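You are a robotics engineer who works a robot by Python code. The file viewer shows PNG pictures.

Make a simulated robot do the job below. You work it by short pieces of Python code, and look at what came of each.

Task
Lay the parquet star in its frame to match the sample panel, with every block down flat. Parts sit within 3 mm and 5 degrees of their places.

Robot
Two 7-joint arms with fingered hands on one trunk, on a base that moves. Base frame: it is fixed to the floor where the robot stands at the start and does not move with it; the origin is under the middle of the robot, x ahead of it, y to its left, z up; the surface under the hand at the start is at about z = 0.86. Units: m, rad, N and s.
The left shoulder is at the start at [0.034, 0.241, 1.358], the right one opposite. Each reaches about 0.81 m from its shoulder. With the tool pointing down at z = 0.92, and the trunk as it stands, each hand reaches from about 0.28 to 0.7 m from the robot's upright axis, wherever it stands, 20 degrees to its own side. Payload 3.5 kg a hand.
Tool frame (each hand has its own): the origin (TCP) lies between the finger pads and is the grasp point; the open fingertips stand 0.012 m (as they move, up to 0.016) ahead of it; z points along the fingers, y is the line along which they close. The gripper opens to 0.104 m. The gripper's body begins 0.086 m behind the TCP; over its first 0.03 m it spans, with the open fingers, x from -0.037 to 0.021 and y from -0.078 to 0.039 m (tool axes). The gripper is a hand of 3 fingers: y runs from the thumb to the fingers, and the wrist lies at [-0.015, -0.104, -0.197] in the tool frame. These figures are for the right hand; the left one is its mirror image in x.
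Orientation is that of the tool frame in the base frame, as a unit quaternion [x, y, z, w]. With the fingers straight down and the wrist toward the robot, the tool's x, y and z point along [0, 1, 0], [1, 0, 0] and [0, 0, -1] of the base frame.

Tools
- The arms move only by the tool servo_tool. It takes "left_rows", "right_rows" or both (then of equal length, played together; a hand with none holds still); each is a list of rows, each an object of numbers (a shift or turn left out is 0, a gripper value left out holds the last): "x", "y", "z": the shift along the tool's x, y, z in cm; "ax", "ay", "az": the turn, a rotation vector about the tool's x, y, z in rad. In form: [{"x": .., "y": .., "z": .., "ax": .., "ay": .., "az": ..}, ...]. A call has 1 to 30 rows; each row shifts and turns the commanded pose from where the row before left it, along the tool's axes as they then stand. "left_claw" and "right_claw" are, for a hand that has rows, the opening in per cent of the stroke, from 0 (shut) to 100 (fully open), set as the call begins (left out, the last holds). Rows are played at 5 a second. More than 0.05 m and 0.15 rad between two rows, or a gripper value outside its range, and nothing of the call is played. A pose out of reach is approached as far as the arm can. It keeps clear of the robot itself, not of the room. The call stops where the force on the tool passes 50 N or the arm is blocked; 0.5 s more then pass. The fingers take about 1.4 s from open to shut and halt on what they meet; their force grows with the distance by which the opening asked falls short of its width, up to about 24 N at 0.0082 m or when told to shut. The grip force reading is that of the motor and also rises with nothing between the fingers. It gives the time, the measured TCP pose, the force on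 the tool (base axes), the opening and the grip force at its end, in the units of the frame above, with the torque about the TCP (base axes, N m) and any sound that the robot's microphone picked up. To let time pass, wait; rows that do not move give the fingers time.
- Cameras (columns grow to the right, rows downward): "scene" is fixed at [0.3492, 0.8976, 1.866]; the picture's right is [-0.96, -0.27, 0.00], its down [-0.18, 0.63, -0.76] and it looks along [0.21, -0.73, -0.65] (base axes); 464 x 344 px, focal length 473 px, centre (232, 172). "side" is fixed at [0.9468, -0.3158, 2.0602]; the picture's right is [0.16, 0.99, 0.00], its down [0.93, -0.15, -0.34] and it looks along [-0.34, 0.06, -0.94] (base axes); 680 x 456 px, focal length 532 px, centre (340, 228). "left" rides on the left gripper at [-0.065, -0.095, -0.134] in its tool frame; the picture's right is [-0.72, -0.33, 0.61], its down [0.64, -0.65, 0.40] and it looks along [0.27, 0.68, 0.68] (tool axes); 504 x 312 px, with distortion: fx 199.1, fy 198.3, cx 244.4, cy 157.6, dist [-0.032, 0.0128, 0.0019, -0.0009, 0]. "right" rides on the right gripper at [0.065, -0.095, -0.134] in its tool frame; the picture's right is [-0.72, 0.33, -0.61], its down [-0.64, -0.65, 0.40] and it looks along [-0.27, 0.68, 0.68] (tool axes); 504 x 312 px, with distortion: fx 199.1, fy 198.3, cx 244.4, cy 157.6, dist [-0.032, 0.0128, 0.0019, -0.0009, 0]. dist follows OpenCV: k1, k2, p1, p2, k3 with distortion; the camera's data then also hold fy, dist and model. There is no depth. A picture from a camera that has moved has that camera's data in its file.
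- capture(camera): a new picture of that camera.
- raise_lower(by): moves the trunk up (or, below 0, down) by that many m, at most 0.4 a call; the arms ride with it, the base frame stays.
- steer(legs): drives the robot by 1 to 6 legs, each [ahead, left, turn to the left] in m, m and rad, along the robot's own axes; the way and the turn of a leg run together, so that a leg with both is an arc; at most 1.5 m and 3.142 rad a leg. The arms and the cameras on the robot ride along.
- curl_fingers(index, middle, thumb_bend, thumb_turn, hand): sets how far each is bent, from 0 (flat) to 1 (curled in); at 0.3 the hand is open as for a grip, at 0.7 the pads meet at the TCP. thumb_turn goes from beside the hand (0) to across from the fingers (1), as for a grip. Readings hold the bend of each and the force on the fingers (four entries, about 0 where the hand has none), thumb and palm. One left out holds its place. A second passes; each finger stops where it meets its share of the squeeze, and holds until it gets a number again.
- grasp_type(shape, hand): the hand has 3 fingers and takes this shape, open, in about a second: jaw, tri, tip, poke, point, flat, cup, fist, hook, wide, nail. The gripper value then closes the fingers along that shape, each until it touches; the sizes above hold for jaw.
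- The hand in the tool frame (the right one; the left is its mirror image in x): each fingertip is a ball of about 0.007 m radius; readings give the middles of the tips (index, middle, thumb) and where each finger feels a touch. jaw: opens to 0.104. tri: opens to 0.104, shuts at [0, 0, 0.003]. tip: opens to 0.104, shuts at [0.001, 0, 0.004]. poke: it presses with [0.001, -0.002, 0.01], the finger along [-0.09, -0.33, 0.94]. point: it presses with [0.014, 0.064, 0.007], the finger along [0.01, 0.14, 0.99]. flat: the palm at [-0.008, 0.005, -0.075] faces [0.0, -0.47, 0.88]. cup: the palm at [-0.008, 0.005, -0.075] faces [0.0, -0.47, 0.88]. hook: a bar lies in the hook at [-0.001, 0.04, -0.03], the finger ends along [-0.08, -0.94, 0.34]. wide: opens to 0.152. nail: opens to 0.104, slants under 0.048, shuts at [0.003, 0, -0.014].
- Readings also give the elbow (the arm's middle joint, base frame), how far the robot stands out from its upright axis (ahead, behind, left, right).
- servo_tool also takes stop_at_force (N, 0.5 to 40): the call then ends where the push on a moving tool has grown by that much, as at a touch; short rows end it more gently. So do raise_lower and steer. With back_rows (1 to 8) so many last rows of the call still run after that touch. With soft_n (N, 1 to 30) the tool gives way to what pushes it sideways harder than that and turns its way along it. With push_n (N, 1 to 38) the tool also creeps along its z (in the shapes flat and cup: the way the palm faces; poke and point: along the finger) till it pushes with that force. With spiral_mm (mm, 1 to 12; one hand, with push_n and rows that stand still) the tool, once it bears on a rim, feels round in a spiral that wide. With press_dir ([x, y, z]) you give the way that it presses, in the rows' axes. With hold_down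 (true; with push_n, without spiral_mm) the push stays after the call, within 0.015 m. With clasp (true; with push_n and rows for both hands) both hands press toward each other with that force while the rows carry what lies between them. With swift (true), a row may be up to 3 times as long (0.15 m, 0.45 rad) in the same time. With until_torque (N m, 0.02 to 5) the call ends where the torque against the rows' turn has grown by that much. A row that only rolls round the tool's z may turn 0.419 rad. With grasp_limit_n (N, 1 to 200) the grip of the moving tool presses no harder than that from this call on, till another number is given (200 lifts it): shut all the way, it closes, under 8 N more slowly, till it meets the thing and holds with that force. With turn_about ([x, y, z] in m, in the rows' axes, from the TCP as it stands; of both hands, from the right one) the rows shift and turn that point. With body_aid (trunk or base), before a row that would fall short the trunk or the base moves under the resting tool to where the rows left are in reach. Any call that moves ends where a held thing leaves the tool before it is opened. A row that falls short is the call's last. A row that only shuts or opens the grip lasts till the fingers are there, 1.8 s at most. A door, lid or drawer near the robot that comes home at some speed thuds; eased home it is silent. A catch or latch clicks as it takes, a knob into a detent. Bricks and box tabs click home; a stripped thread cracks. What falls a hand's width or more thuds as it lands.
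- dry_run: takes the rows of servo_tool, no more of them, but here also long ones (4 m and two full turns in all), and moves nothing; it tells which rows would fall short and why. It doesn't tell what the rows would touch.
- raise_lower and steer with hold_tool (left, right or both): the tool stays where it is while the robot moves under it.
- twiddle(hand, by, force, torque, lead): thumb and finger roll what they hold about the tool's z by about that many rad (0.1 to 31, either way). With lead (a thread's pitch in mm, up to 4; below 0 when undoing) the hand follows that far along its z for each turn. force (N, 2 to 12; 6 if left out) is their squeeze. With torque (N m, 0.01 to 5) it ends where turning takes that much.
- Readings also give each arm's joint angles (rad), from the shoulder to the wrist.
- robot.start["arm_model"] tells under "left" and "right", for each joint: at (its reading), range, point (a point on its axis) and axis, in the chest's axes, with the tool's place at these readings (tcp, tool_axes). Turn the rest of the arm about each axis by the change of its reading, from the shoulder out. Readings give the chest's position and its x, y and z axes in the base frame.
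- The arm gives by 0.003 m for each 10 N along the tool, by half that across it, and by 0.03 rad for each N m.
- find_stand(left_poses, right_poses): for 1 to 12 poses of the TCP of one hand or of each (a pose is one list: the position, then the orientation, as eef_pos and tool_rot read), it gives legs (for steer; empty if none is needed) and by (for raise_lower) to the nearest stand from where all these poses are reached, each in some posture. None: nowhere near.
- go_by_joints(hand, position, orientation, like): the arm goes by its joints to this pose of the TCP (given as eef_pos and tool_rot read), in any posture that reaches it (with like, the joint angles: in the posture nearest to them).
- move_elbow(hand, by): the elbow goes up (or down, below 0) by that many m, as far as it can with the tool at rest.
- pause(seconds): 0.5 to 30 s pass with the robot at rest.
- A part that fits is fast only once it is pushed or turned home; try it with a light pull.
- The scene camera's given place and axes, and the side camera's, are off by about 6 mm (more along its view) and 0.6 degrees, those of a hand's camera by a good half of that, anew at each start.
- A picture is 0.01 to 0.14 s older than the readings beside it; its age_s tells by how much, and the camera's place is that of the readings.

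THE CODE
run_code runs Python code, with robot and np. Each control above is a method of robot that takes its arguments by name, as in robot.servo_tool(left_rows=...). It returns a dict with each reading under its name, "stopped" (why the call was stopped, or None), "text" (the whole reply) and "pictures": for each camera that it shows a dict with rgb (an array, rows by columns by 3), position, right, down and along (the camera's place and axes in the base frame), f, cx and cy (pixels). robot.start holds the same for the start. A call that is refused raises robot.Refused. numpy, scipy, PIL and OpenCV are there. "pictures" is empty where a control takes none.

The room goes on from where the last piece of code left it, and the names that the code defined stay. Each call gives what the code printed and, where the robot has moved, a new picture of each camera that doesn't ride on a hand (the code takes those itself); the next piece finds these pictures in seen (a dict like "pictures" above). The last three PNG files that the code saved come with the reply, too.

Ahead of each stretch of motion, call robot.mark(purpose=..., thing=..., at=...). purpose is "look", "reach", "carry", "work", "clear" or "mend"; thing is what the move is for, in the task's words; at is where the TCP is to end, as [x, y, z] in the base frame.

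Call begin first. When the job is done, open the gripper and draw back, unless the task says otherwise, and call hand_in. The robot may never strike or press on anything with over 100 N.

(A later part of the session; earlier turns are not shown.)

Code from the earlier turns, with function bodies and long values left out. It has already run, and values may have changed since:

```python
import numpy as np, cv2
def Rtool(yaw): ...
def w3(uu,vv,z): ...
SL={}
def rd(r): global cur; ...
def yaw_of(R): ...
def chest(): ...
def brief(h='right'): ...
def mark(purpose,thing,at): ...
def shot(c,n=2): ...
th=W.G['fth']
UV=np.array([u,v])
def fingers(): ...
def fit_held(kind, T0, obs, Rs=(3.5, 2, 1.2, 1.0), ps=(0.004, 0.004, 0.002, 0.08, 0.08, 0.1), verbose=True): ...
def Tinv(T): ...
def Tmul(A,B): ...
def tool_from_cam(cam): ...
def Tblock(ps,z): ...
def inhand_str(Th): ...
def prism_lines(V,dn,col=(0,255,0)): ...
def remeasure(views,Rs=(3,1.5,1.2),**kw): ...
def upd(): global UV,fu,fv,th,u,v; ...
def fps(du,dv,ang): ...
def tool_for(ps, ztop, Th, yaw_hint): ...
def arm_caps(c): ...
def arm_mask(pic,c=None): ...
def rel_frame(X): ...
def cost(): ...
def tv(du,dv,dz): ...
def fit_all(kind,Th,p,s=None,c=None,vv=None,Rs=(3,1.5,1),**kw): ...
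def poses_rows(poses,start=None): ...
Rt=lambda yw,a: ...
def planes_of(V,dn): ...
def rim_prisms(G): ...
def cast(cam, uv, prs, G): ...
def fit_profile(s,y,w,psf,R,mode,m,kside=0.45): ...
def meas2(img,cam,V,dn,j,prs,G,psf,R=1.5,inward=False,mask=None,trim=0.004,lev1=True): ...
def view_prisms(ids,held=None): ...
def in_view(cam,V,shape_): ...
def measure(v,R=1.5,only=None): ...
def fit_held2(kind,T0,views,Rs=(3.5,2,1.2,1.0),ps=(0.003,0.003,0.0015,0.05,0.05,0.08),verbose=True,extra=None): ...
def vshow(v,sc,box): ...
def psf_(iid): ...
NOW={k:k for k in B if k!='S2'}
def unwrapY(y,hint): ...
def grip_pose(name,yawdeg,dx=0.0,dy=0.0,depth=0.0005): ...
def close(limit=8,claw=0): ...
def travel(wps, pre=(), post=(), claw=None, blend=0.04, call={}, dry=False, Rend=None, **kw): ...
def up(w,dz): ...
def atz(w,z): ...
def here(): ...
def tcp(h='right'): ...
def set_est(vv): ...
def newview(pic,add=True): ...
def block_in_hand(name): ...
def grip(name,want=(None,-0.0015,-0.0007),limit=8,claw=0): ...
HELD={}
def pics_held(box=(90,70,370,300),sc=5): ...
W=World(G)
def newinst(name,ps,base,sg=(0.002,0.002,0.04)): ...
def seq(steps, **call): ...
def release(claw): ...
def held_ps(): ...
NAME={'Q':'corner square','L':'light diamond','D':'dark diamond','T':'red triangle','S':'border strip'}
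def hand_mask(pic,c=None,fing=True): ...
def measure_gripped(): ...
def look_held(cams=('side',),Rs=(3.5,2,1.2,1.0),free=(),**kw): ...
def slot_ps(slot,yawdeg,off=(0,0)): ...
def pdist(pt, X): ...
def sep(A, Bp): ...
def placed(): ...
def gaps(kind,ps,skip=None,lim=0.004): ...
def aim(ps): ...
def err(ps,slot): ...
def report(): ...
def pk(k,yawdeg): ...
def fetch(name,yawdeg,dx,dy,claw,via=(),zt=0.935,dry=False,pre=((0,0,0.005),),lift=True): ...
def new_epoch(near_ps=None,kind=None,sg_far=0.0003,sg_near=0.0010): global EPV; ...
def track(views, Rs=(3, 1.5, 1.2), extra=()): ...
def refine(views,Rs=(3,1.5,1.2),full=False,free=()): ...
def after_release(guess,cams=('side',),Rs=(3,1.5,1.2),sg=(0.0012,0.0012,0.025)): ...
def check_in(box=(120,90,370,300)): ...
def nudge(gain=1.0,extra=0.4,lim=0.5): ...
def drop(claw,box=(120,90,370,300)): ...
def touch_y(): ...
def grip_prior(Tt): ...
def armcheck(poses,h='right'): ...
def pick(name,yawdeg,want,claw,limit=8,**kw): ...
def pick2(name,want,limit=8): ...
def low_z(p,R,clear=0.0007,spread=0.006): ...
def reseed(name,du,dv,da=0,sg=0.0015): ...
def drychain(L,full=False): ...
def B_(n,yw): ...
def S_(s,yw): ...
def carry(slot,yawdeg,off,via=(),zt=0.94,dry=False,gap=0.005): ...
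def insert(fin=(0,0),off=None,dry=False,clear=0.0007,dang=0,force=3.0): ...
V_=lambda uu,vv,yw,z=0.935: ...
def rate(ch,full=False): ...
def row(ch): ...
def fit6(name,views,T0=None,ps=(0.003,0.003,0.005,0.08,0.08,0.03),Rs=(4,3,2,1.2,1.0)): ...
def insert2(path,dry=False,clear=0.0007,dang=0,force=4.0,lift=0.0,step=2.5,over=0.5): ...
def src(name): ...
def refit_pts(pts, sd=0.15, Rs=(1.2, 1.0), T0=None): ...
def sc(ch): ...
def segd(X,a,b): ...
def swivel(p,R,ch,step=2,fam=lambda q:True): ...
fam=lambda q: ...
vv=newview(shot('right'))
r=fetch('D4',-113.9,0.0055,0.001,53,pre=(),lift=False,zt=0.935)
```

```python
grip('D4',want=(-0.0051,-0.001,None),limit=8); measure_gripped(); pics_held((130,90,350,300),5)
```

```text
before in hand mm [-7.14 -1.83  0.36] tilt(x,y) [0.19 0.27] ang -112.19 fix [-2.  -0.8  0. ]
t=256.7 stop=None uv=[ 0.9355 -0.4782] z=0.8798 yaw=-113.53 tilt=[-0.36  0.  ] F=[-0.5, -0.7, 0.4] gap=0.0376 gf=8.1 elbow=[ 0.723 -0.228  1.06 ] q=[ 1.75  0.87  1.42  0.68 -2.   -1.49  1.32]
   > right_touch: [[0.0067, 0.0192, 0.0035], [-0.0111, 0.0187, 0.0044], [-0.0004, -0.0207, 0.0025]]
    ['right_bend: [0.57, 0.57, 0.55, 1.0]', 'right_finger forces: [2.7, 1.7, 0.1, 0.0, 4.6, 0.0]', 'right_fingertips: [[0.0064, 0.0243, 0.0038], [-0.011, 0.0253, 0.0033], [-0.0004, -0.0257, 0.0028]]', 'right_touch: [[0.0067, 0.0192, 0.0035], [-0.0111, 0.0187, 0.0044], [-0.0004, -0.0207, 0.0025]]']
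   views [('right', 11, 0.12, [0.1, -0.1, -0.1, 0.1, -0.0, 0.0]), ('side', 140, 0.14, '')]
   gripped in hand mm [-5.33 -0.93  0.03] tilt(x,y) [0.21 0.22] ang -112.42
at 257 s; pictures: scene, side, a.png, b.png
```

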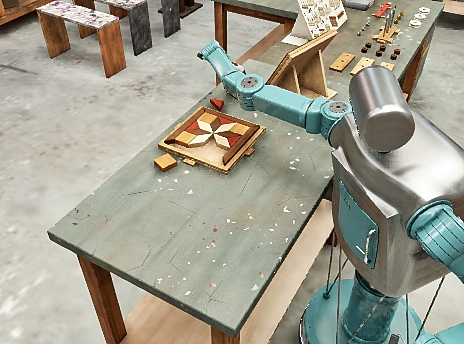

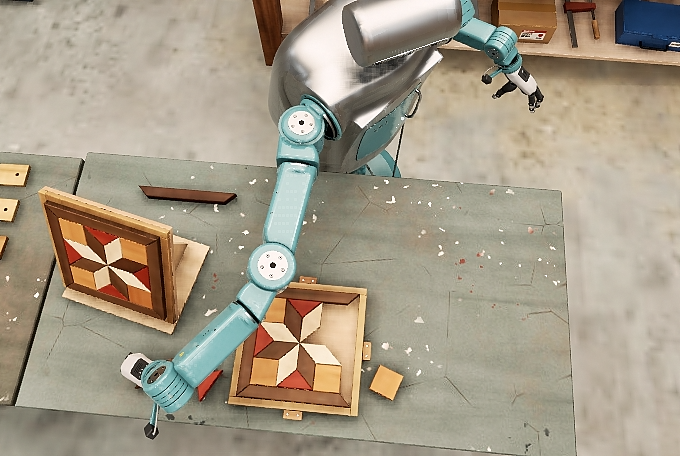

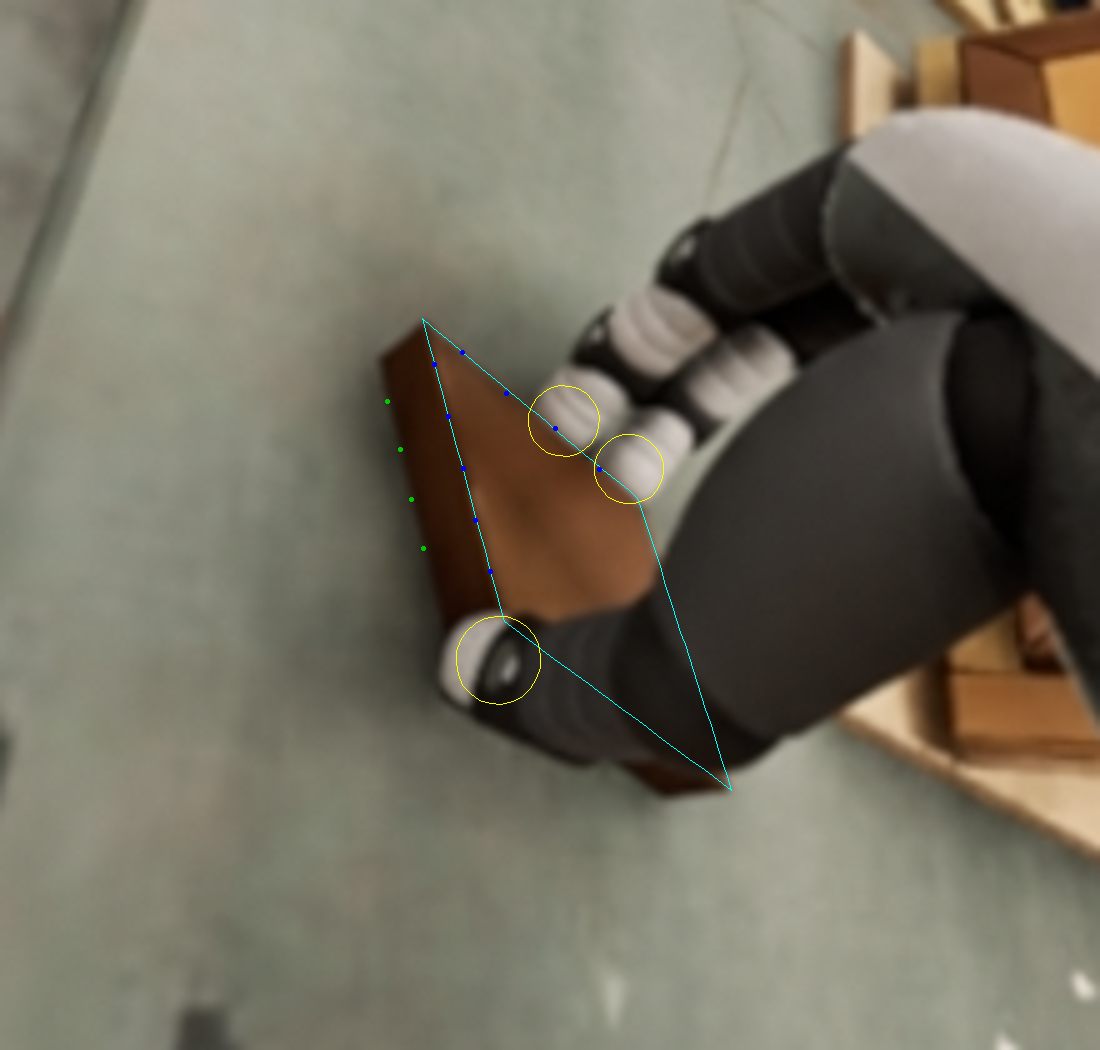

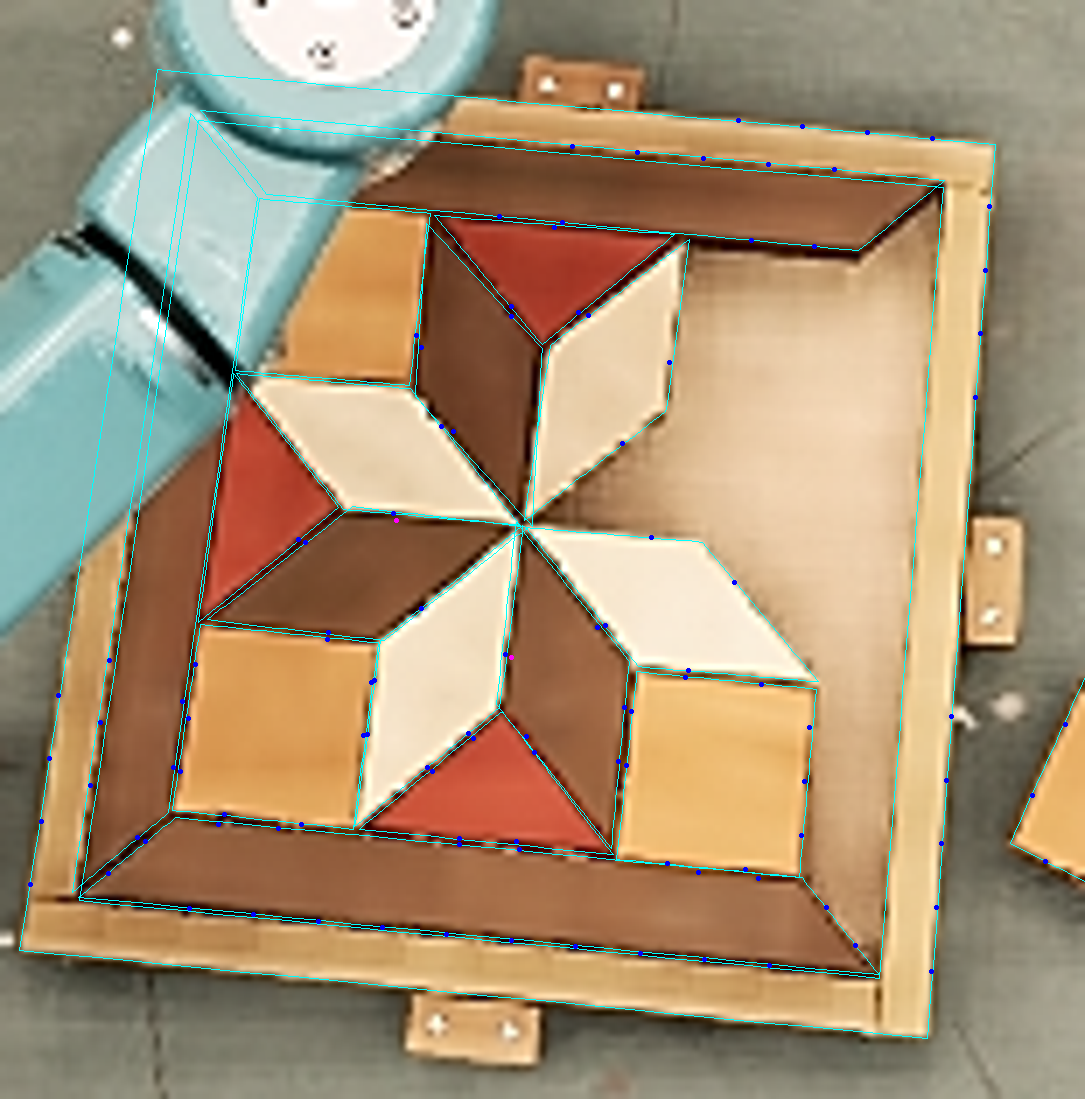

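```python
for o in [(0,0),(-0.5,0.8),(-2,5),(-4.5,10),(-5,12)]:
    print(o,gaps('D',slot_ps('d2',-135,o),lim=0.008))
carry('d2',-135,(-4.6,11),dry=True)
```

```text
(0, 0) {'d4': -1.1, 'd5': 1.6, 'd6': -0.3, 'd7': 0.7, 'd0': 1.1, 'd3': 0.0, 'd1': -0.6}
(-0.5, 0.8) {'d4': -0.9, 'd5': 1.8, 'd6': 0.3, 'd7': 1.5, 'd0': 2.0, 'd3': 0.2, 'd1': -0.1}
(-2, 5) {'d4': 2.9, 'd5': 5.6, 'd6': 1.8, 'd7': 5.7, 'd0': 6.0, 'd3': 2.1, 'd1': 1.4}
(-4.5, 10) {'d6': 4.5, 'd3': 3.9, 'd1': 3.9}
(-5, 12) {'d6': 5.0, 'd3': 4.9, 'd1': 4.4}
NOT MOVED: 14 every row is in reach elbow min z 1.057 panel 0.060 ik err 0.0002 elbow end [0.61 0.04 1.08]
at 257 s; pictures: scene, side
```

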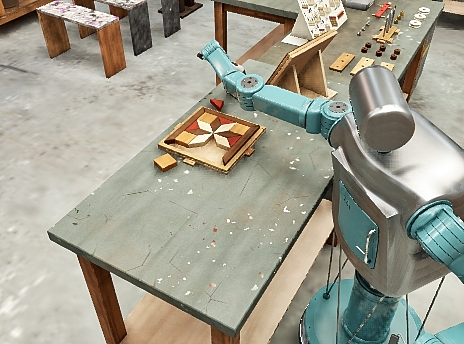

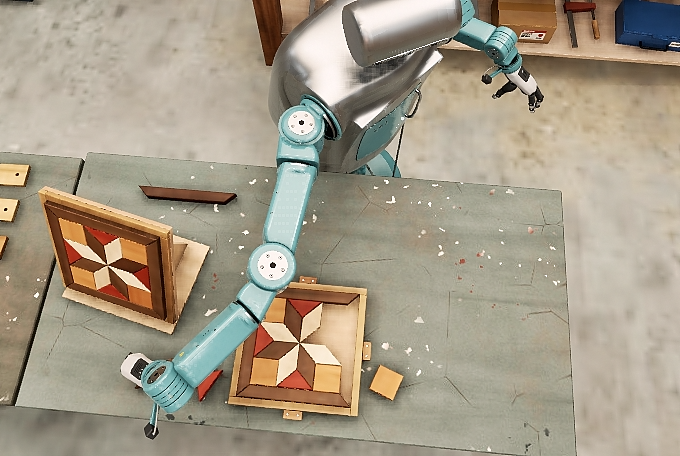

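```python
r=carry('d2',-135,(-4.4,10))
if r is not None:
    look_held(); pics_held((120,90,370,300),5); insert(fin=(-0.2,0.5),dry=True)
```

```text
t=259.9 stop=None uv=[ 0.8237 -0.1125] z=0.9177 yaw=-135.26 tilt=[ 0.4  -0.23] F=[-0.2, -0.5, 0.2] gap=0.0361 gf=7.8 elbow=[0.619 0.035 1.06 ] q=[ 1.79 -0.09  1.34  1.32 -2.11 -2.01  1.81]
   > right_touch: [[0.006, 0.0185, 0.0043], [-0.0109, 0.0177, 0.0047], [0.0011, -0.0217, 0.0026]]
   rows 14 miss mm [2.68 1.42 2.83] yaw deg -0.18
    ['right_bend: [0.58, 0.57, 0.55, 1.0]', 'right_finger forces: [4.3, 2.8, 0.2, 0.0, 7.0, 0.0]', 'right_fingertips: [[0.006, 0.0234, 0.0038], [-0.0108, 0.0244, 0.0042], [0.0006, -0.0263, 0.0027]]', 'right_touch: [[0.006, 0.0185, 0.0043], [-0.0109, 0.0177, 0.0047], [0.0011, -0.0217, 0.0026]]']
   views [('right', 226, 0.14, [0.4, 0.6, 0.2, 1.0, -3.7, -0.4])]
   held n [9] mad 0.43 sd [0.37 0.42 0.47] [1.08 0.76 1.02]
   hand only  in hand mm [-5.16 -0.91 -0.58] tilt(x,y) [-0.23  0.7 ] ang -111.41
   held n [9, 0] mad 0.44 sd [0.37 0.42 0.48] [1.09 0.76 1.02]
   all        in hand mm [-5.15 -0.92 -0.59] tilt(x,y) [-0.23  0.71] ang -111.41
   bottom corners (frame mm) [[-41.8, 107.6], [-40.8, 52.2], [-1.0, 13.8], [-2.0, 69.1]] over floor [25.8 25.1 25.3 26. ]
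   fix [-2.76 -2.85] slack [1. 1.] yaw -0.97 down -12.0 slide [ 4.2 -9.5] gaps on entry {'d1': 4.0} at the end {'d4': 0.3, 'd5': 1.8, 'd6': 0.5, 'd7': 1.8, 'd0': 2.1, 'd3': 0.3, 'd1': -0.2}
at 260 s; pictures: scene, side, a.png, b.png
```

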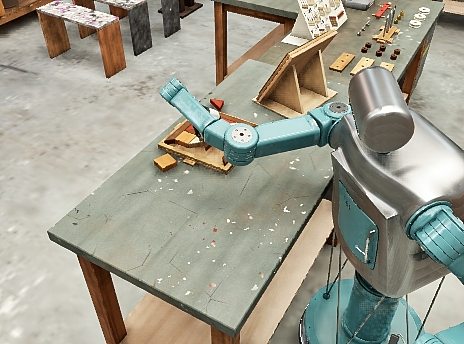

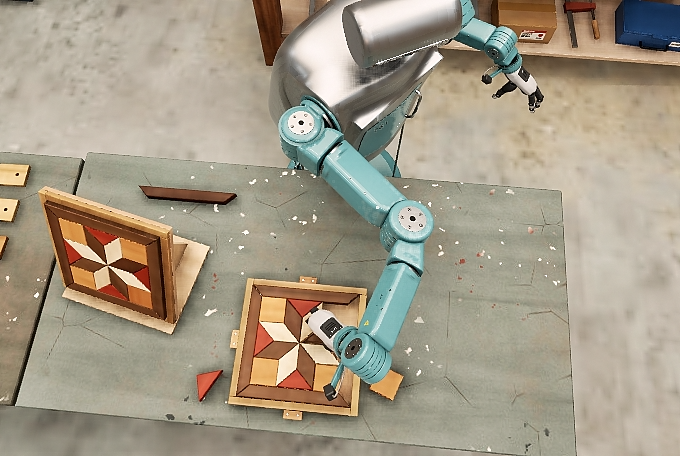

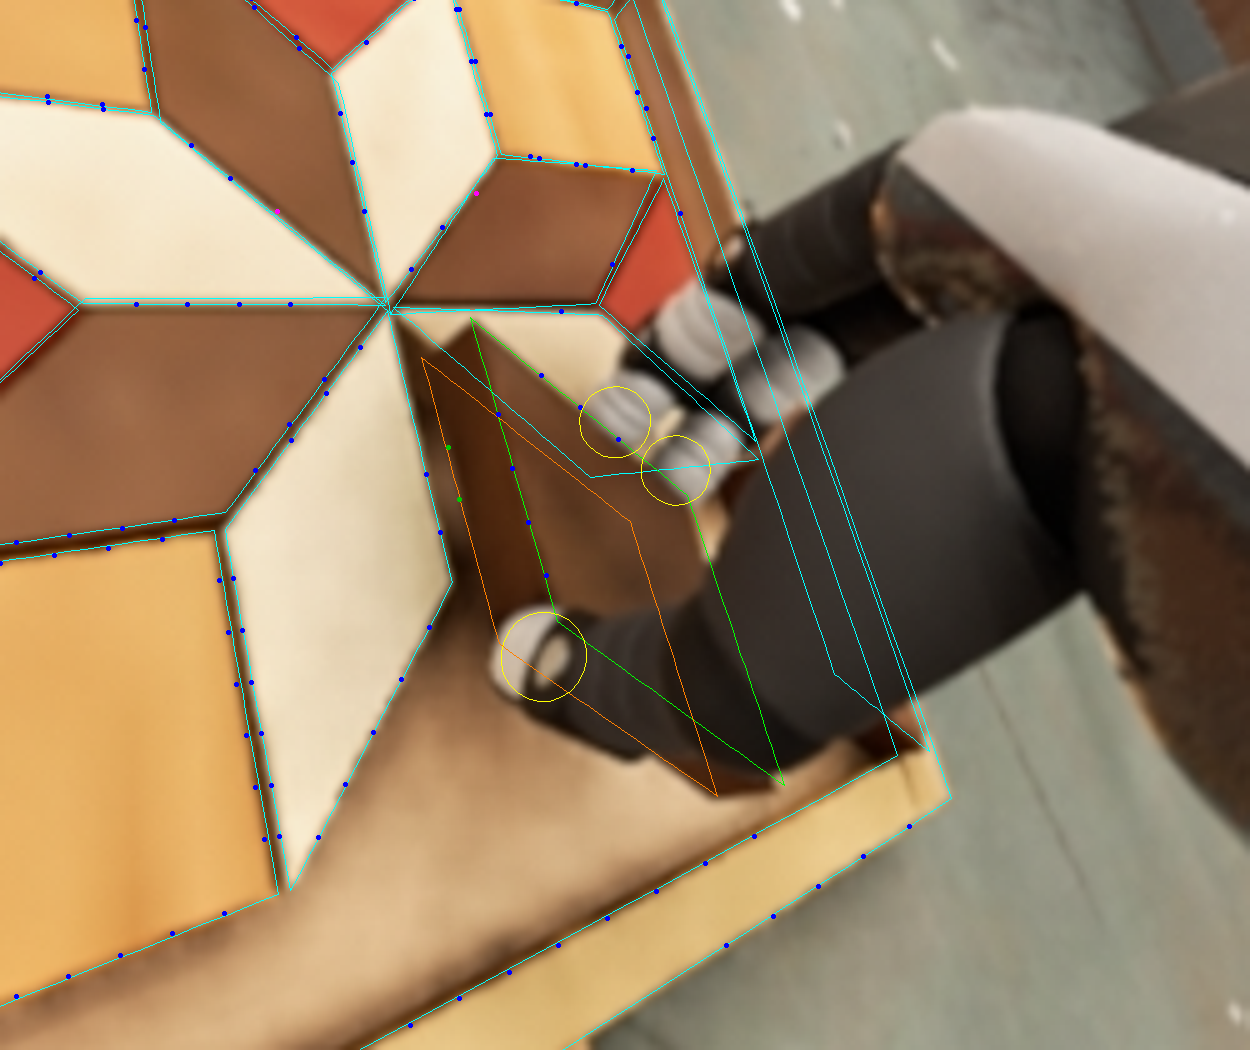

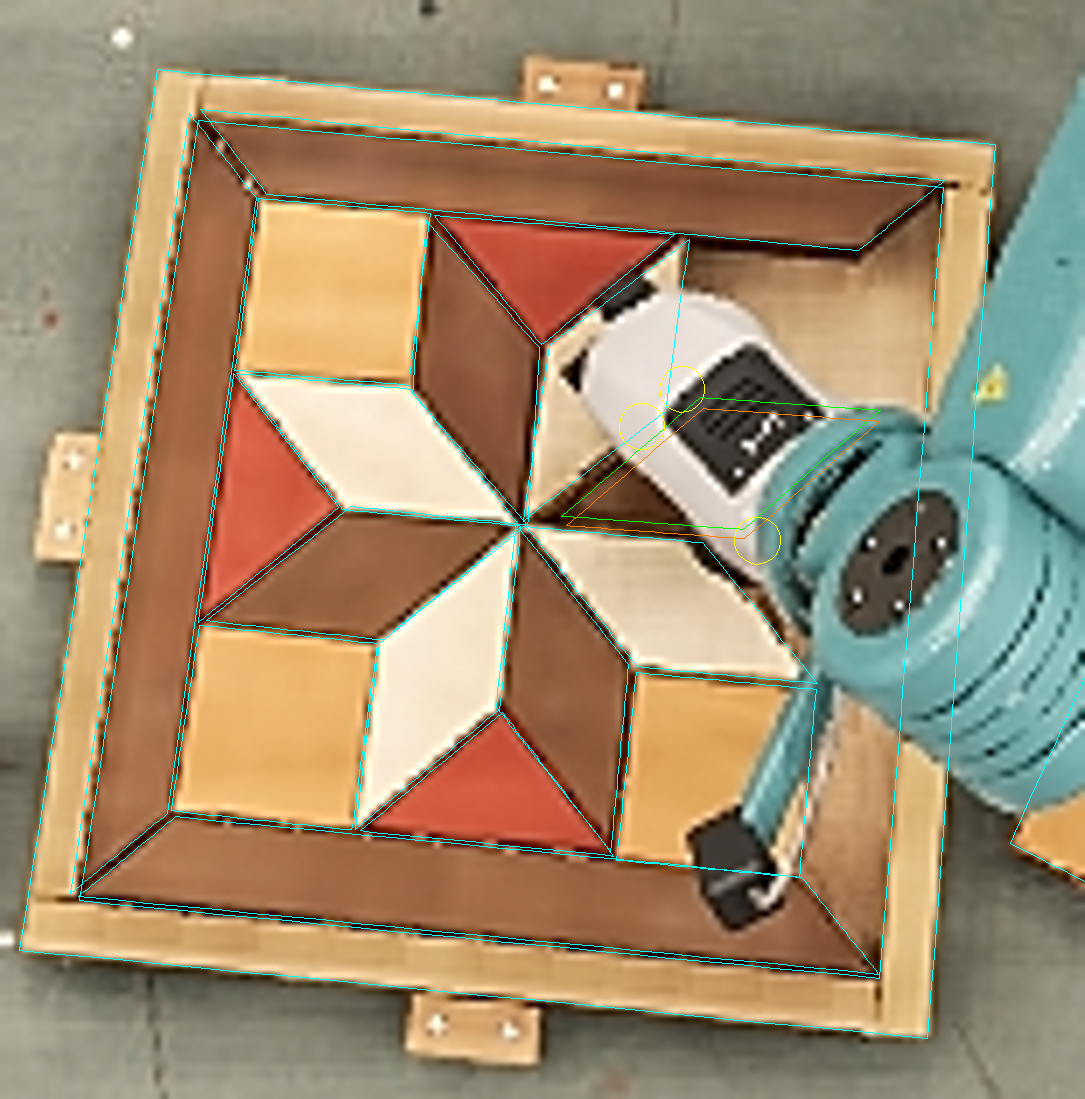

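```python
new_epoch(None,None,sg_far=0.001)
vv=HELD['views'][0]; v2=newview(shot('right')); v2['held']=vv['held']; s2=newview(shot('side')); s2['held']=vv['held']
track([v2,s2]); report(); set_est(v2)
insert(fin=(-0.4,1.0),dry=True)
```

```text
views [('right', 228, 0.09, [-0.2, 0.1, 0.1, -0.3, -2.1, -0.1]), ('side', 157, 0.16, '')]
   S2 Sr [ 0.03 -2.11 -0.05] {'Qnr': 1.2, 'd5': 2.1, 'Tr': 1.3, 'Qfr': 1.3, 'Sf': 2.0}
   S4 Sn [-1.28  1.05 -0.29] {'Qnr': 0.9, 'Tn': 1.0, 'd3': 1.6}
   Q2 Qnr [-1.   -1.31  0.31] {'Sr': 1.2, 'Sn': 0.9, 'd4': -1.4, 'd5': 1.0, 'Tr': 1.2, 'Tn': 2.1}
   D2 d4 [-0.12 -1.17  2.76] {'Qnr': -1.4, 'd5': -0.2, 'd6': 1.0, 'd7': 2.4, 'Tn': 1.0, 'd3': -1.8, 'd1': 1.3}
   L4 d5 [-0.23 -0.89 -0.27] {'Sr': 2.1, 'Qnr': 1.0, 'd4': -0.2, 'Tr': 0.3, 'd6': -1.0, 'd7': 0.2, 'd0': 0.0, 'd3': 1.8, 'd1': 1.4}
   T3 Tr [-1.04 -1.38  0.16] {'Sr': 1.3, 'Qnr': 1.2, 'd5': 0.3, 'd6': 1.0, 'Qfr': 1.2}
   D3 d6 [-1.57  0.73 -0.77] {'d4': 1.0, 'd5': -1.0, 'Tr': 1.0, 'Qfr': 1.2, 'd7': -0.9, 'd0': -2.0, 'd3': 1.5, 'd1': 0.2}
   Q3 Qfr [-0.99 -1.31 -0.31] {'Sr': 1.3, 'Tr': 1.2, 'd6': 1.2, 'd7': 0.7, 'Tf': 2.9, 'Sf': 1.0}
   L3 d7 [-0.78 -0.97  0.06] {'d4': 2.4, 'd5': 0.2, 'd6': -0.9, 'Qfr': 0.7, 'd0': -1.6, 'Tf': 1.4, 'Sf': 1.1, 'd3': 1.2, 'd1': 1.6}
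   D1 d0 [-1.01 -2.48  0.73] {'d5': 0.0, 'd6': -2.0, 'd7': -1.6, 'Qfl': 1.8, 'Tf': -1.0, 'Sf': 1.8, 'd3': 2.8, 'd1': 1.6}
   Q1 Qfl [ 0.71 -0.74  0.26] {'d0': 1.8, 'Tf': 0.6, 'Sf': -0.5, 'd1': 1.6}
   T2 Tf [-0.59  0.13 -0.18] {'Qfr': 2.9, 'd7': 1.4, 'd0': -1.0, 'Qfl': 0.6, 'Sf': 0.9}
   S3 Sf [-0.35  0.26 -0.12] {'Sr': 2.0, 'Qfr': 1.0, 'd7': 1.1, 'd0': 1.8, 'Qfl': -0.5, 'Tf': 0.9}
   T1 Tn [-0.3  -0.53  0.7 ] {'Sn': 1.0, 'Qnr': 2.1, 'd4': 1.0, 'd3': 0.4}
   L2 d3 [-0.97  0.49 -2.03] {'Sn': 1.6, 'd4': -1.8, 'd5': 1.8, 'd6': 1.5, 'd7': 1.2, 'd0': 2.8, 'Tn': 0.4, 'd1': 2.3}
   L1 d1 [-0.49 -0.19 -0.05] {'d4': 1.3, 'd5': 1.4, 'd6': 0.2, 'd7': 1.6, 'd0': 1.6, 'Qfl': 1.6, 'd3': 2.3}
   fix [-3.08 -2.56] slack [1. 1.] yaw -0.87 down -12.0 slide [ 4. -9.] gaps on entry {} at the end {'d4': 1.2, 'd5': 2.5, 'd6': 0.8, 'd7': 2.8, 'd0': 3.4, 'd3': 0.9, 'd1': 0.3}
at 260 s; pictures: none, as the robot has not moved
```

```python
mark('carry',NAME['D'],tcp()[0]+tv(0.001,-0.0115,-0.012))
insert(fin=(-0.5,1.0),force=4)
g=check_in()
```

```text
fix [-3.08 -2.56] slack [1. 1.] yaw -0.87 down -12.0 slide [ 3.9 -9. ] gaps on entry {} at the end {'d4': 1.1, 'd5': 2.5, 'd6': 0.8, 'd7': 2.8, 'd0': 3.4, 'd3': 0.9, 'd1': 0.4}
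t=262.1 stop=None uv=[ 0.8268 -0.1247] z=0.9041 yaw=-136.28 tilt=[ 0.35 -0.08] F=[0.8, -0.6, -1.3] gap=0.0351 gf=7.8 elbow=[0.626 0.027 1.048] q=[ 1.75 -0.07  1.32  1.34 -2.07 -2.01  1.8 ]
   > right_touch: [[0.0057, 0.0188, 0.0042], [-0.0115, 0.0193, 0.0039], [-0.0008, -0.0212, 0.0034]]
    ['right_bend: [0.58, 0.57, 0.56, 1.0]', 'right_finger forces: [4.1, 3.0, 0.1, 0.0, 6.9, 0.0]', 'right_fingertips: [[0.006, 0.0234, 0.0038], [-0.0108, 0.0244, 0.0042], [-0.0006, -0.027, 0.0031]]', 'right_touch: [[0.0057, 0.0188, 0.0042], [-0.0115, 0.0193, 0.0039], [-0.0008, -0.0212, 0.0034]]']
   views [('right', 249, 0.11, [0.3, 0.7, -0.1, -2.6, -2.3, -0.8])]
   held n [8] mad 0.42 sd [0.37 0.49 0.45] [1.09 1.01 1.02]
   hand only  in hand mm [-5.7  -0.97 -0.47] tilt(x,y) [0.08 0.37] ang -110.96
   held n [8, 0] mad 0.42 sd [0.37 0.49 0.45] [1.09 1.01 1.02]
   all        in hand mm [-5.7  -0.96 -0.47] tilt(x,y) [0.07 0.37] ang -110.96
   bottom corners (frame mm) [[-39.2, 96.1], [-39.0, 40.7], [0.4, 1.8], [0.1, 57.1]] over floor [13.2 12.4 12.1 12.9]
   now [0.33 1.01 0.27] wanted [-0.5  1.   0. ] {'d4': 2.7, 'd5': 2.8, 'd7': 3.3, 'd0': 2.5, 'd3': 1.7, 'd1': -0.5}
at 262 s; pictures: scene, side, a.png, b.png
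```

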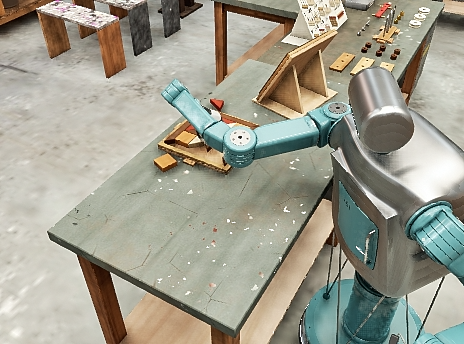

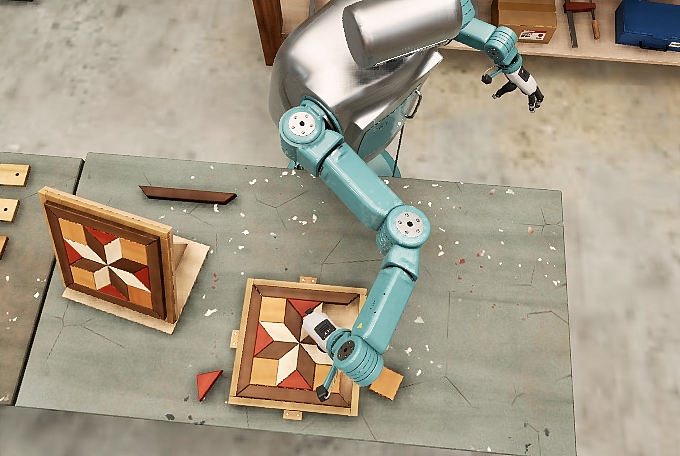

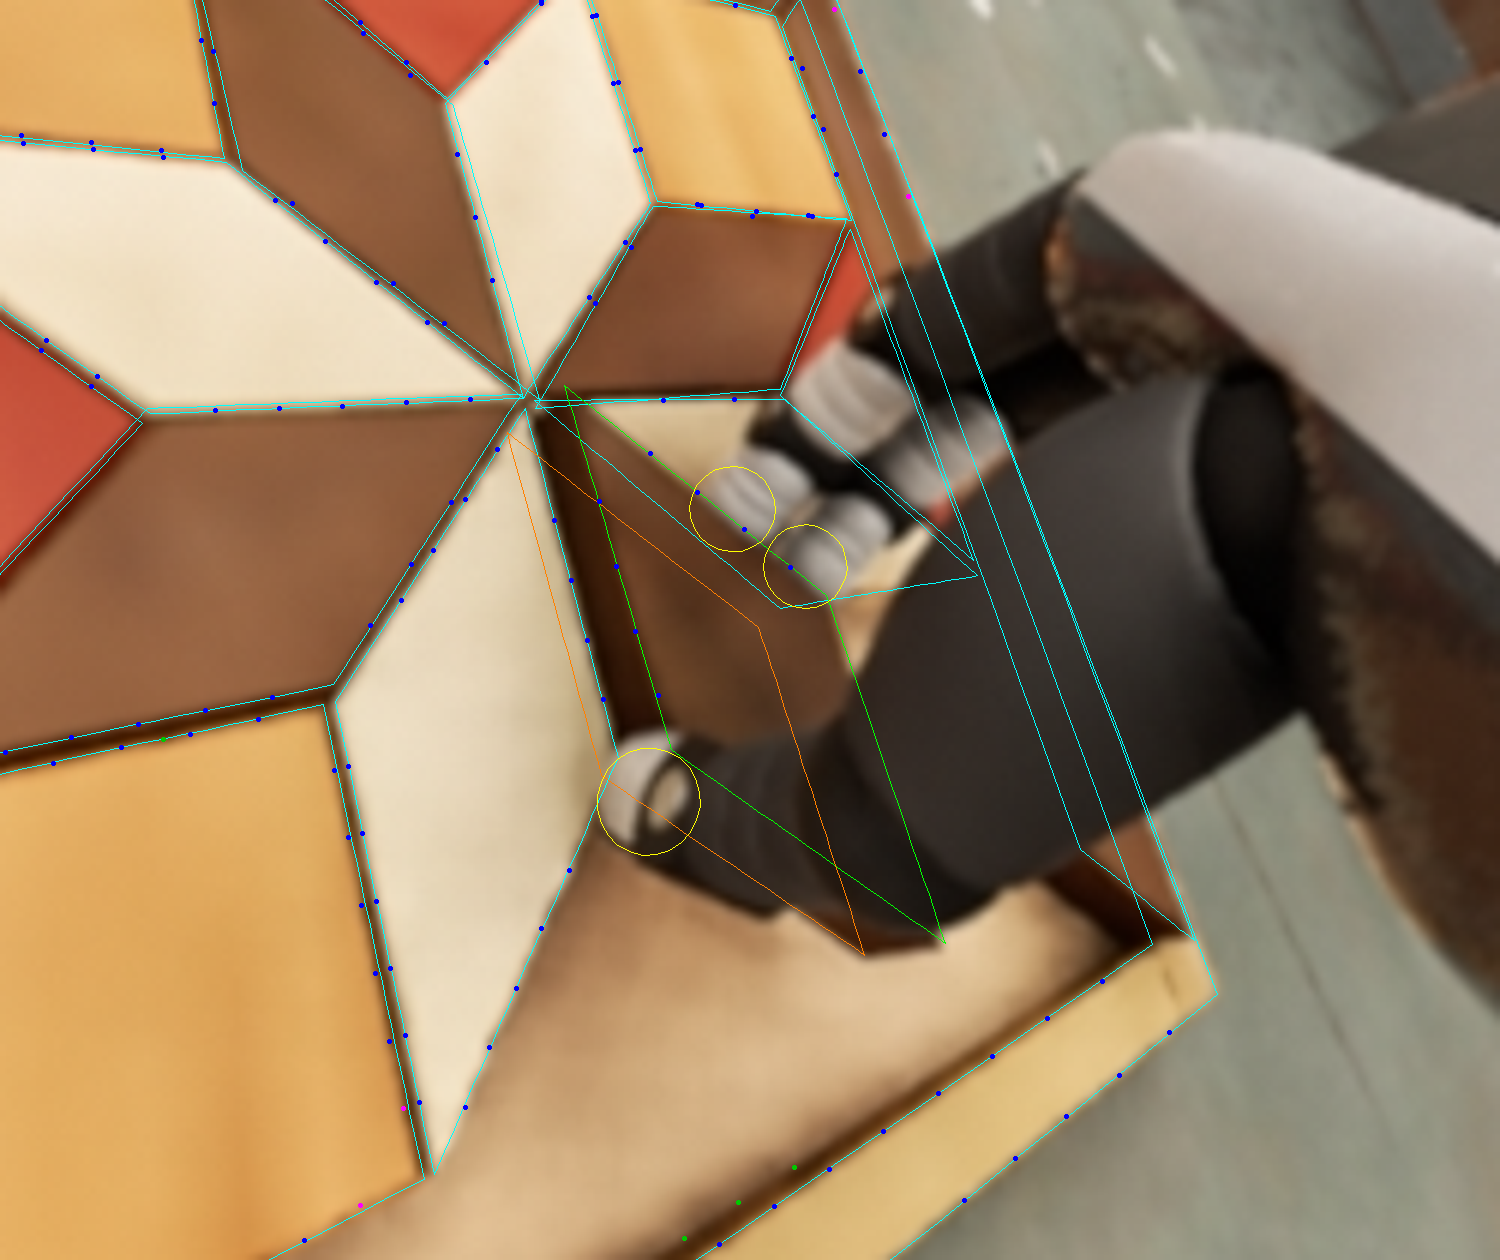

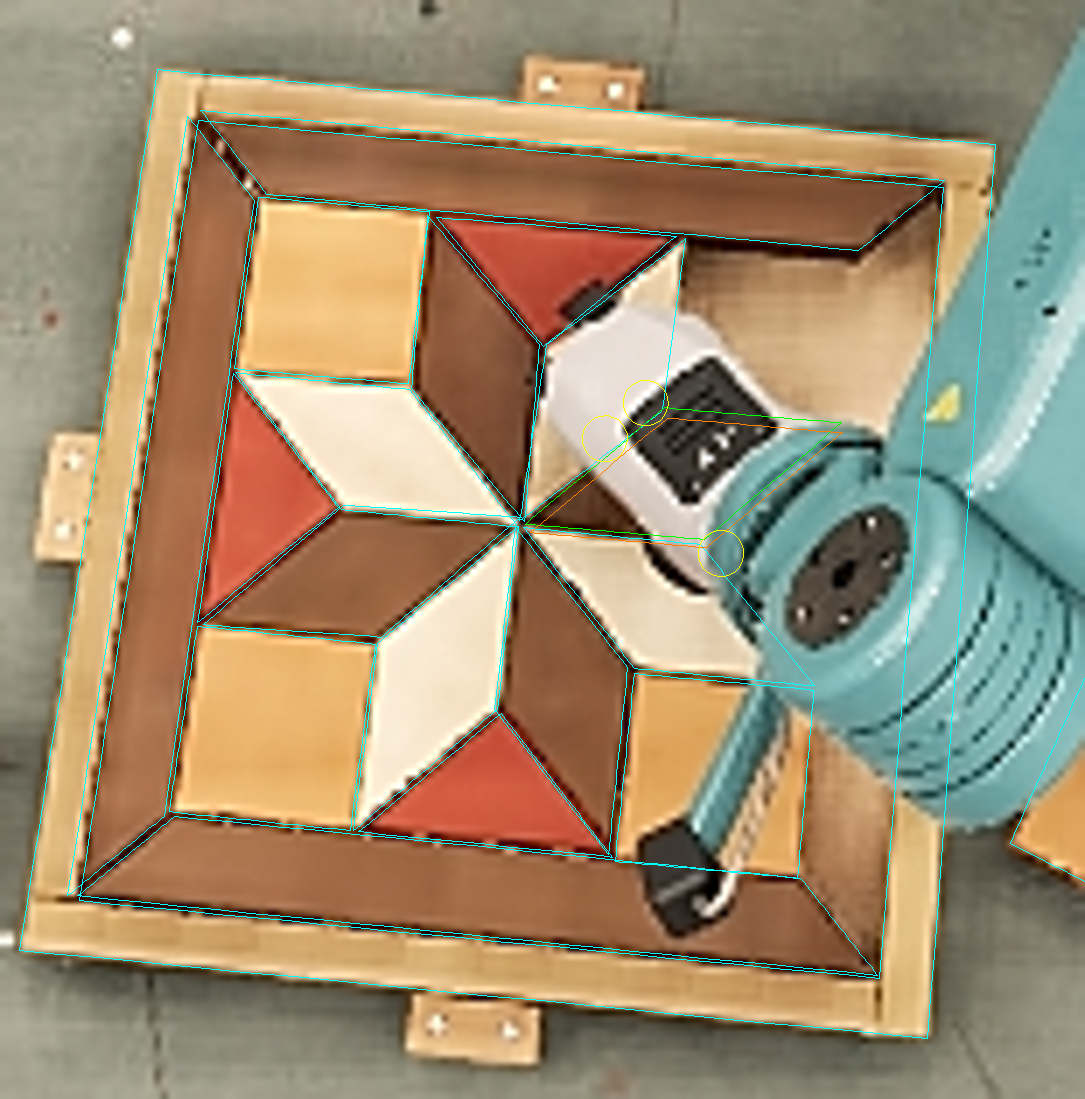

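```python
g0=held_ps(); mark('clear',NAME['D'],tcp()[0]+[0,0,0.04])
r=rd(robot.curl_fingers(index=0.52,hand='right')); brief(); fingers()
v=newview(shot('right')); v['held']=HELD['views'][0]['held']; v['d']=HELD['views'][0]['d'].copy(); vshow(v,6,(120,90,370,300)).save('a.png')
```

```text
t=263.0 stop=None uv=[ 0.8269 -0.1243] z=0.9044 yaw=-136.28 tilt=[ 0.3  -0.17] F=[1.7, -0.2, 0.9] gap=0.0401 gf=4.9 elbow=[0.626 0.027 1.048] q=[ 1.75 -0.07  1.32  1.34 -2.07 -2.01  1.8 ]
   > right_touch: [-, [-0.0107, 0.0214, 0.005], [0.0006, -0.0183, 0.0027]]
    ['right_bend: [0.52, 0.56, 0.57, 1.0]', 'right_finger forces: [0.0, 5.1, 0.1, 0.1, 4.7, 0.1]', 'right_fingertips: [[0.0057, 0.0309, 0.0037], [-0.0108, 0.0249, 0.0041], [0.0007, -0.0242, 0.0031]]', 'right_touch: [-, [-0.0107, 0.0214, 0.005], [0.0006, -0.0183, 0.0027]]']
at 263 s; pictures: scene, side, a.png
```

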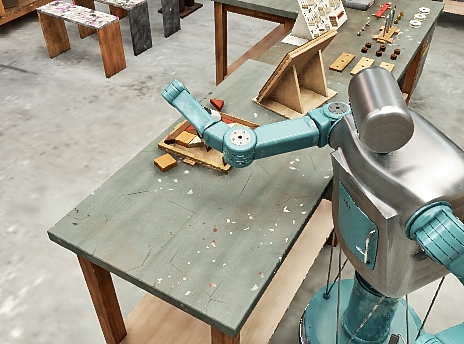

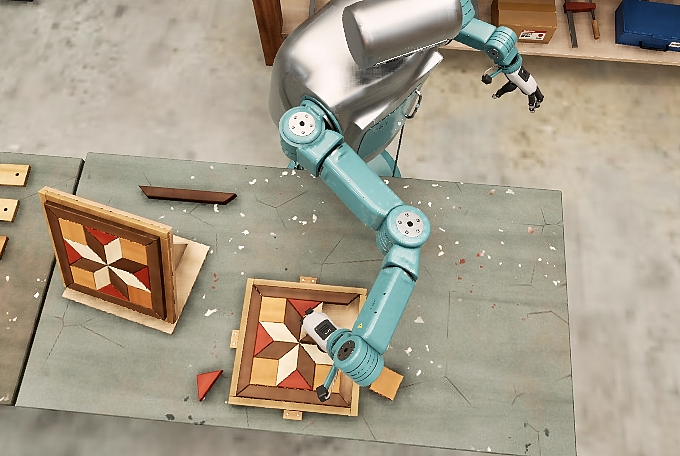

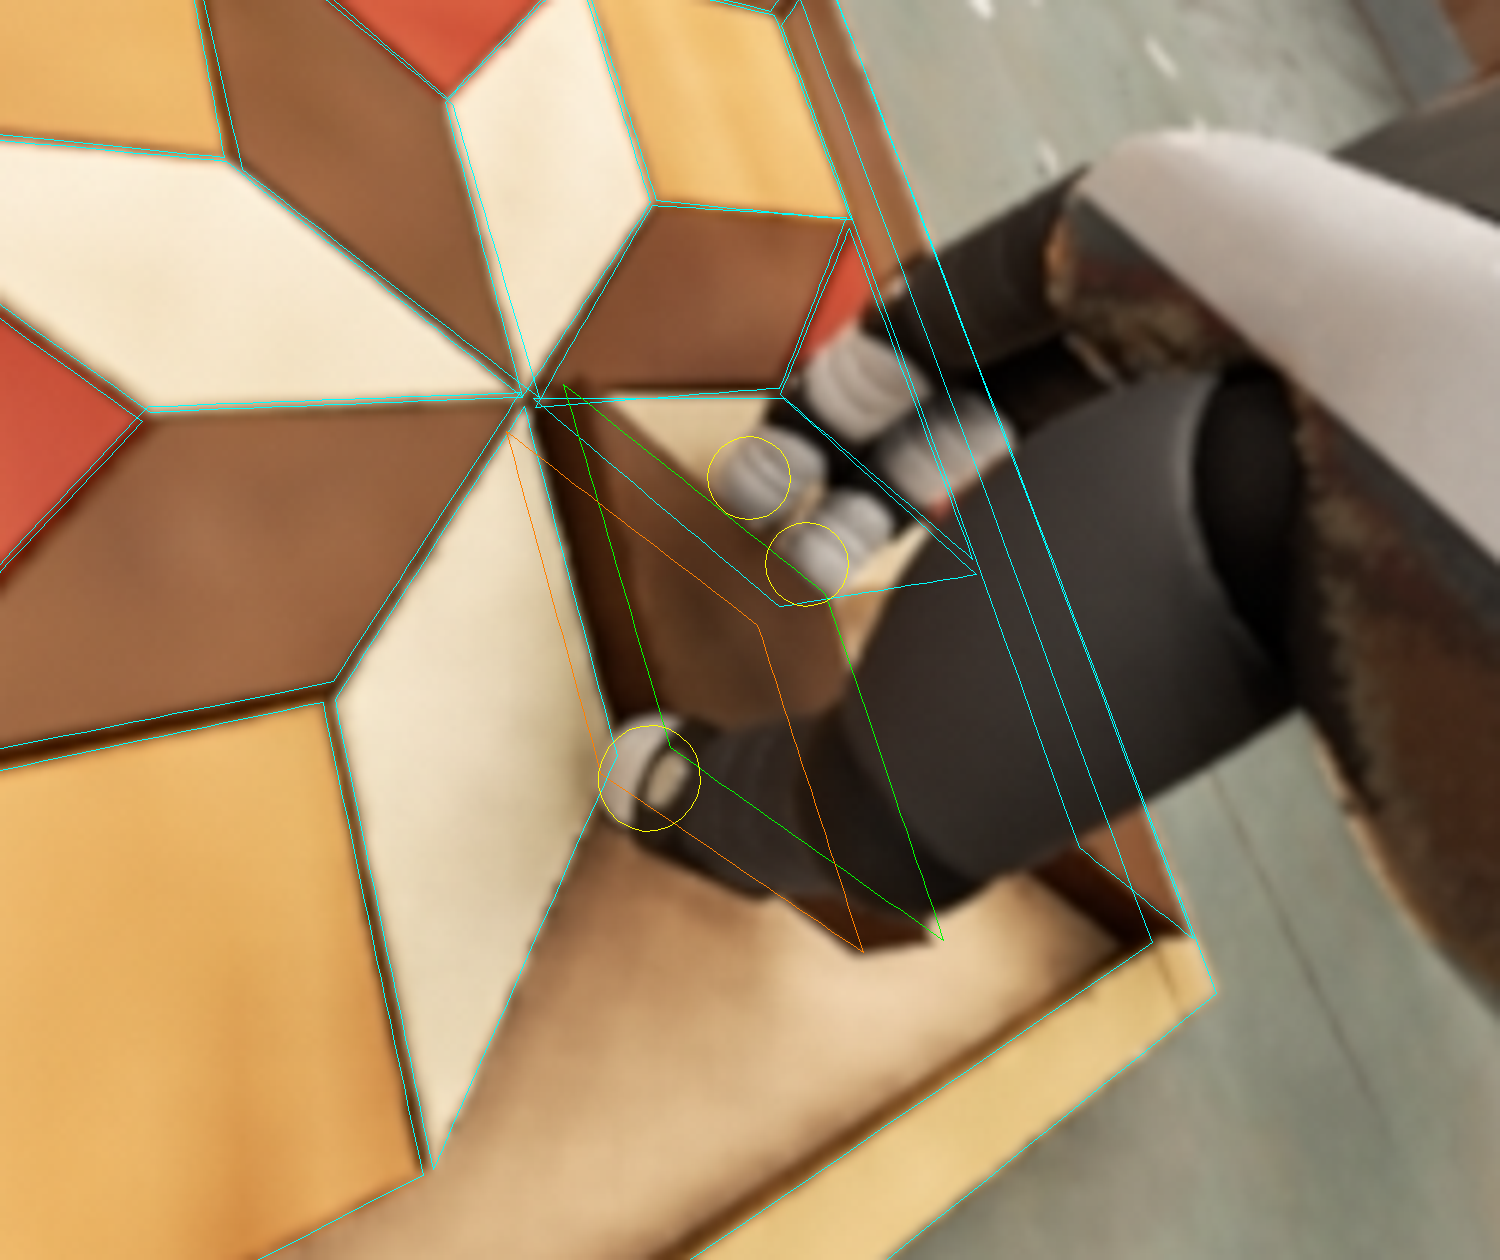

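```python
release(45)
gs=slot_ps('d2',-135,(-1.0,0.0)); k=after_release(gs); report(); pics_held((120,90,370,300),6)
```

```text
t=264.2 stop=None uv=[ 0.8267 -0.1245] z=0.9043 yaw=-136.28 tilt=[ 0.3  -0.17] F=[-0.6, 0.5, 1.7] gap=0.0455 gf=0.0 elbow=[0.626 0.027 1.048] q=[ 1.75 -0.07  1.32  1.34 -2.07 -2.01  1.8 ]
   > right_touch: [-, [-0.0068, 0.0306, 0.0114], -]
    ['right_bend: [0.51, 0.52, 0.54, 1.0]', 'right_finger forces: [0.0, 0.4, 0.0, 0.1, 0.1, 0.1]', 'right_fingertips: [[0.0053, 0.032, 0.0035], [-0.0121, 0.0311, 0.004], [0.0009, -0.028, 0.0026]]', 'right_touch: [-, [-0.0068, 0.0306, 0.0114], -]']
Traceback (most recent call last):
  File "code176", line 2, in <module>
    gs=slot_ps('d2',-135,(-1.0,0.0)); k=after_release(gs); report(); pics_held((120,90,370,300),6)
  File "code31", line 10, in fps
    def fps(du,dv,ang): return np.r_[w3(fu+du,fv+dv,0)[:2],th+ang]
                                     ~~^^^^^^^^^^^^^^^
  File "code12", line 5, in w3
    def w3(uu,vv,z): return np.r_[uu*u+vv*v,z]
                                       ~~^~
TypeError: unsupported operand type(s) for *: 'float' and 'dict'
at 264 s; pictures: scene, side
```

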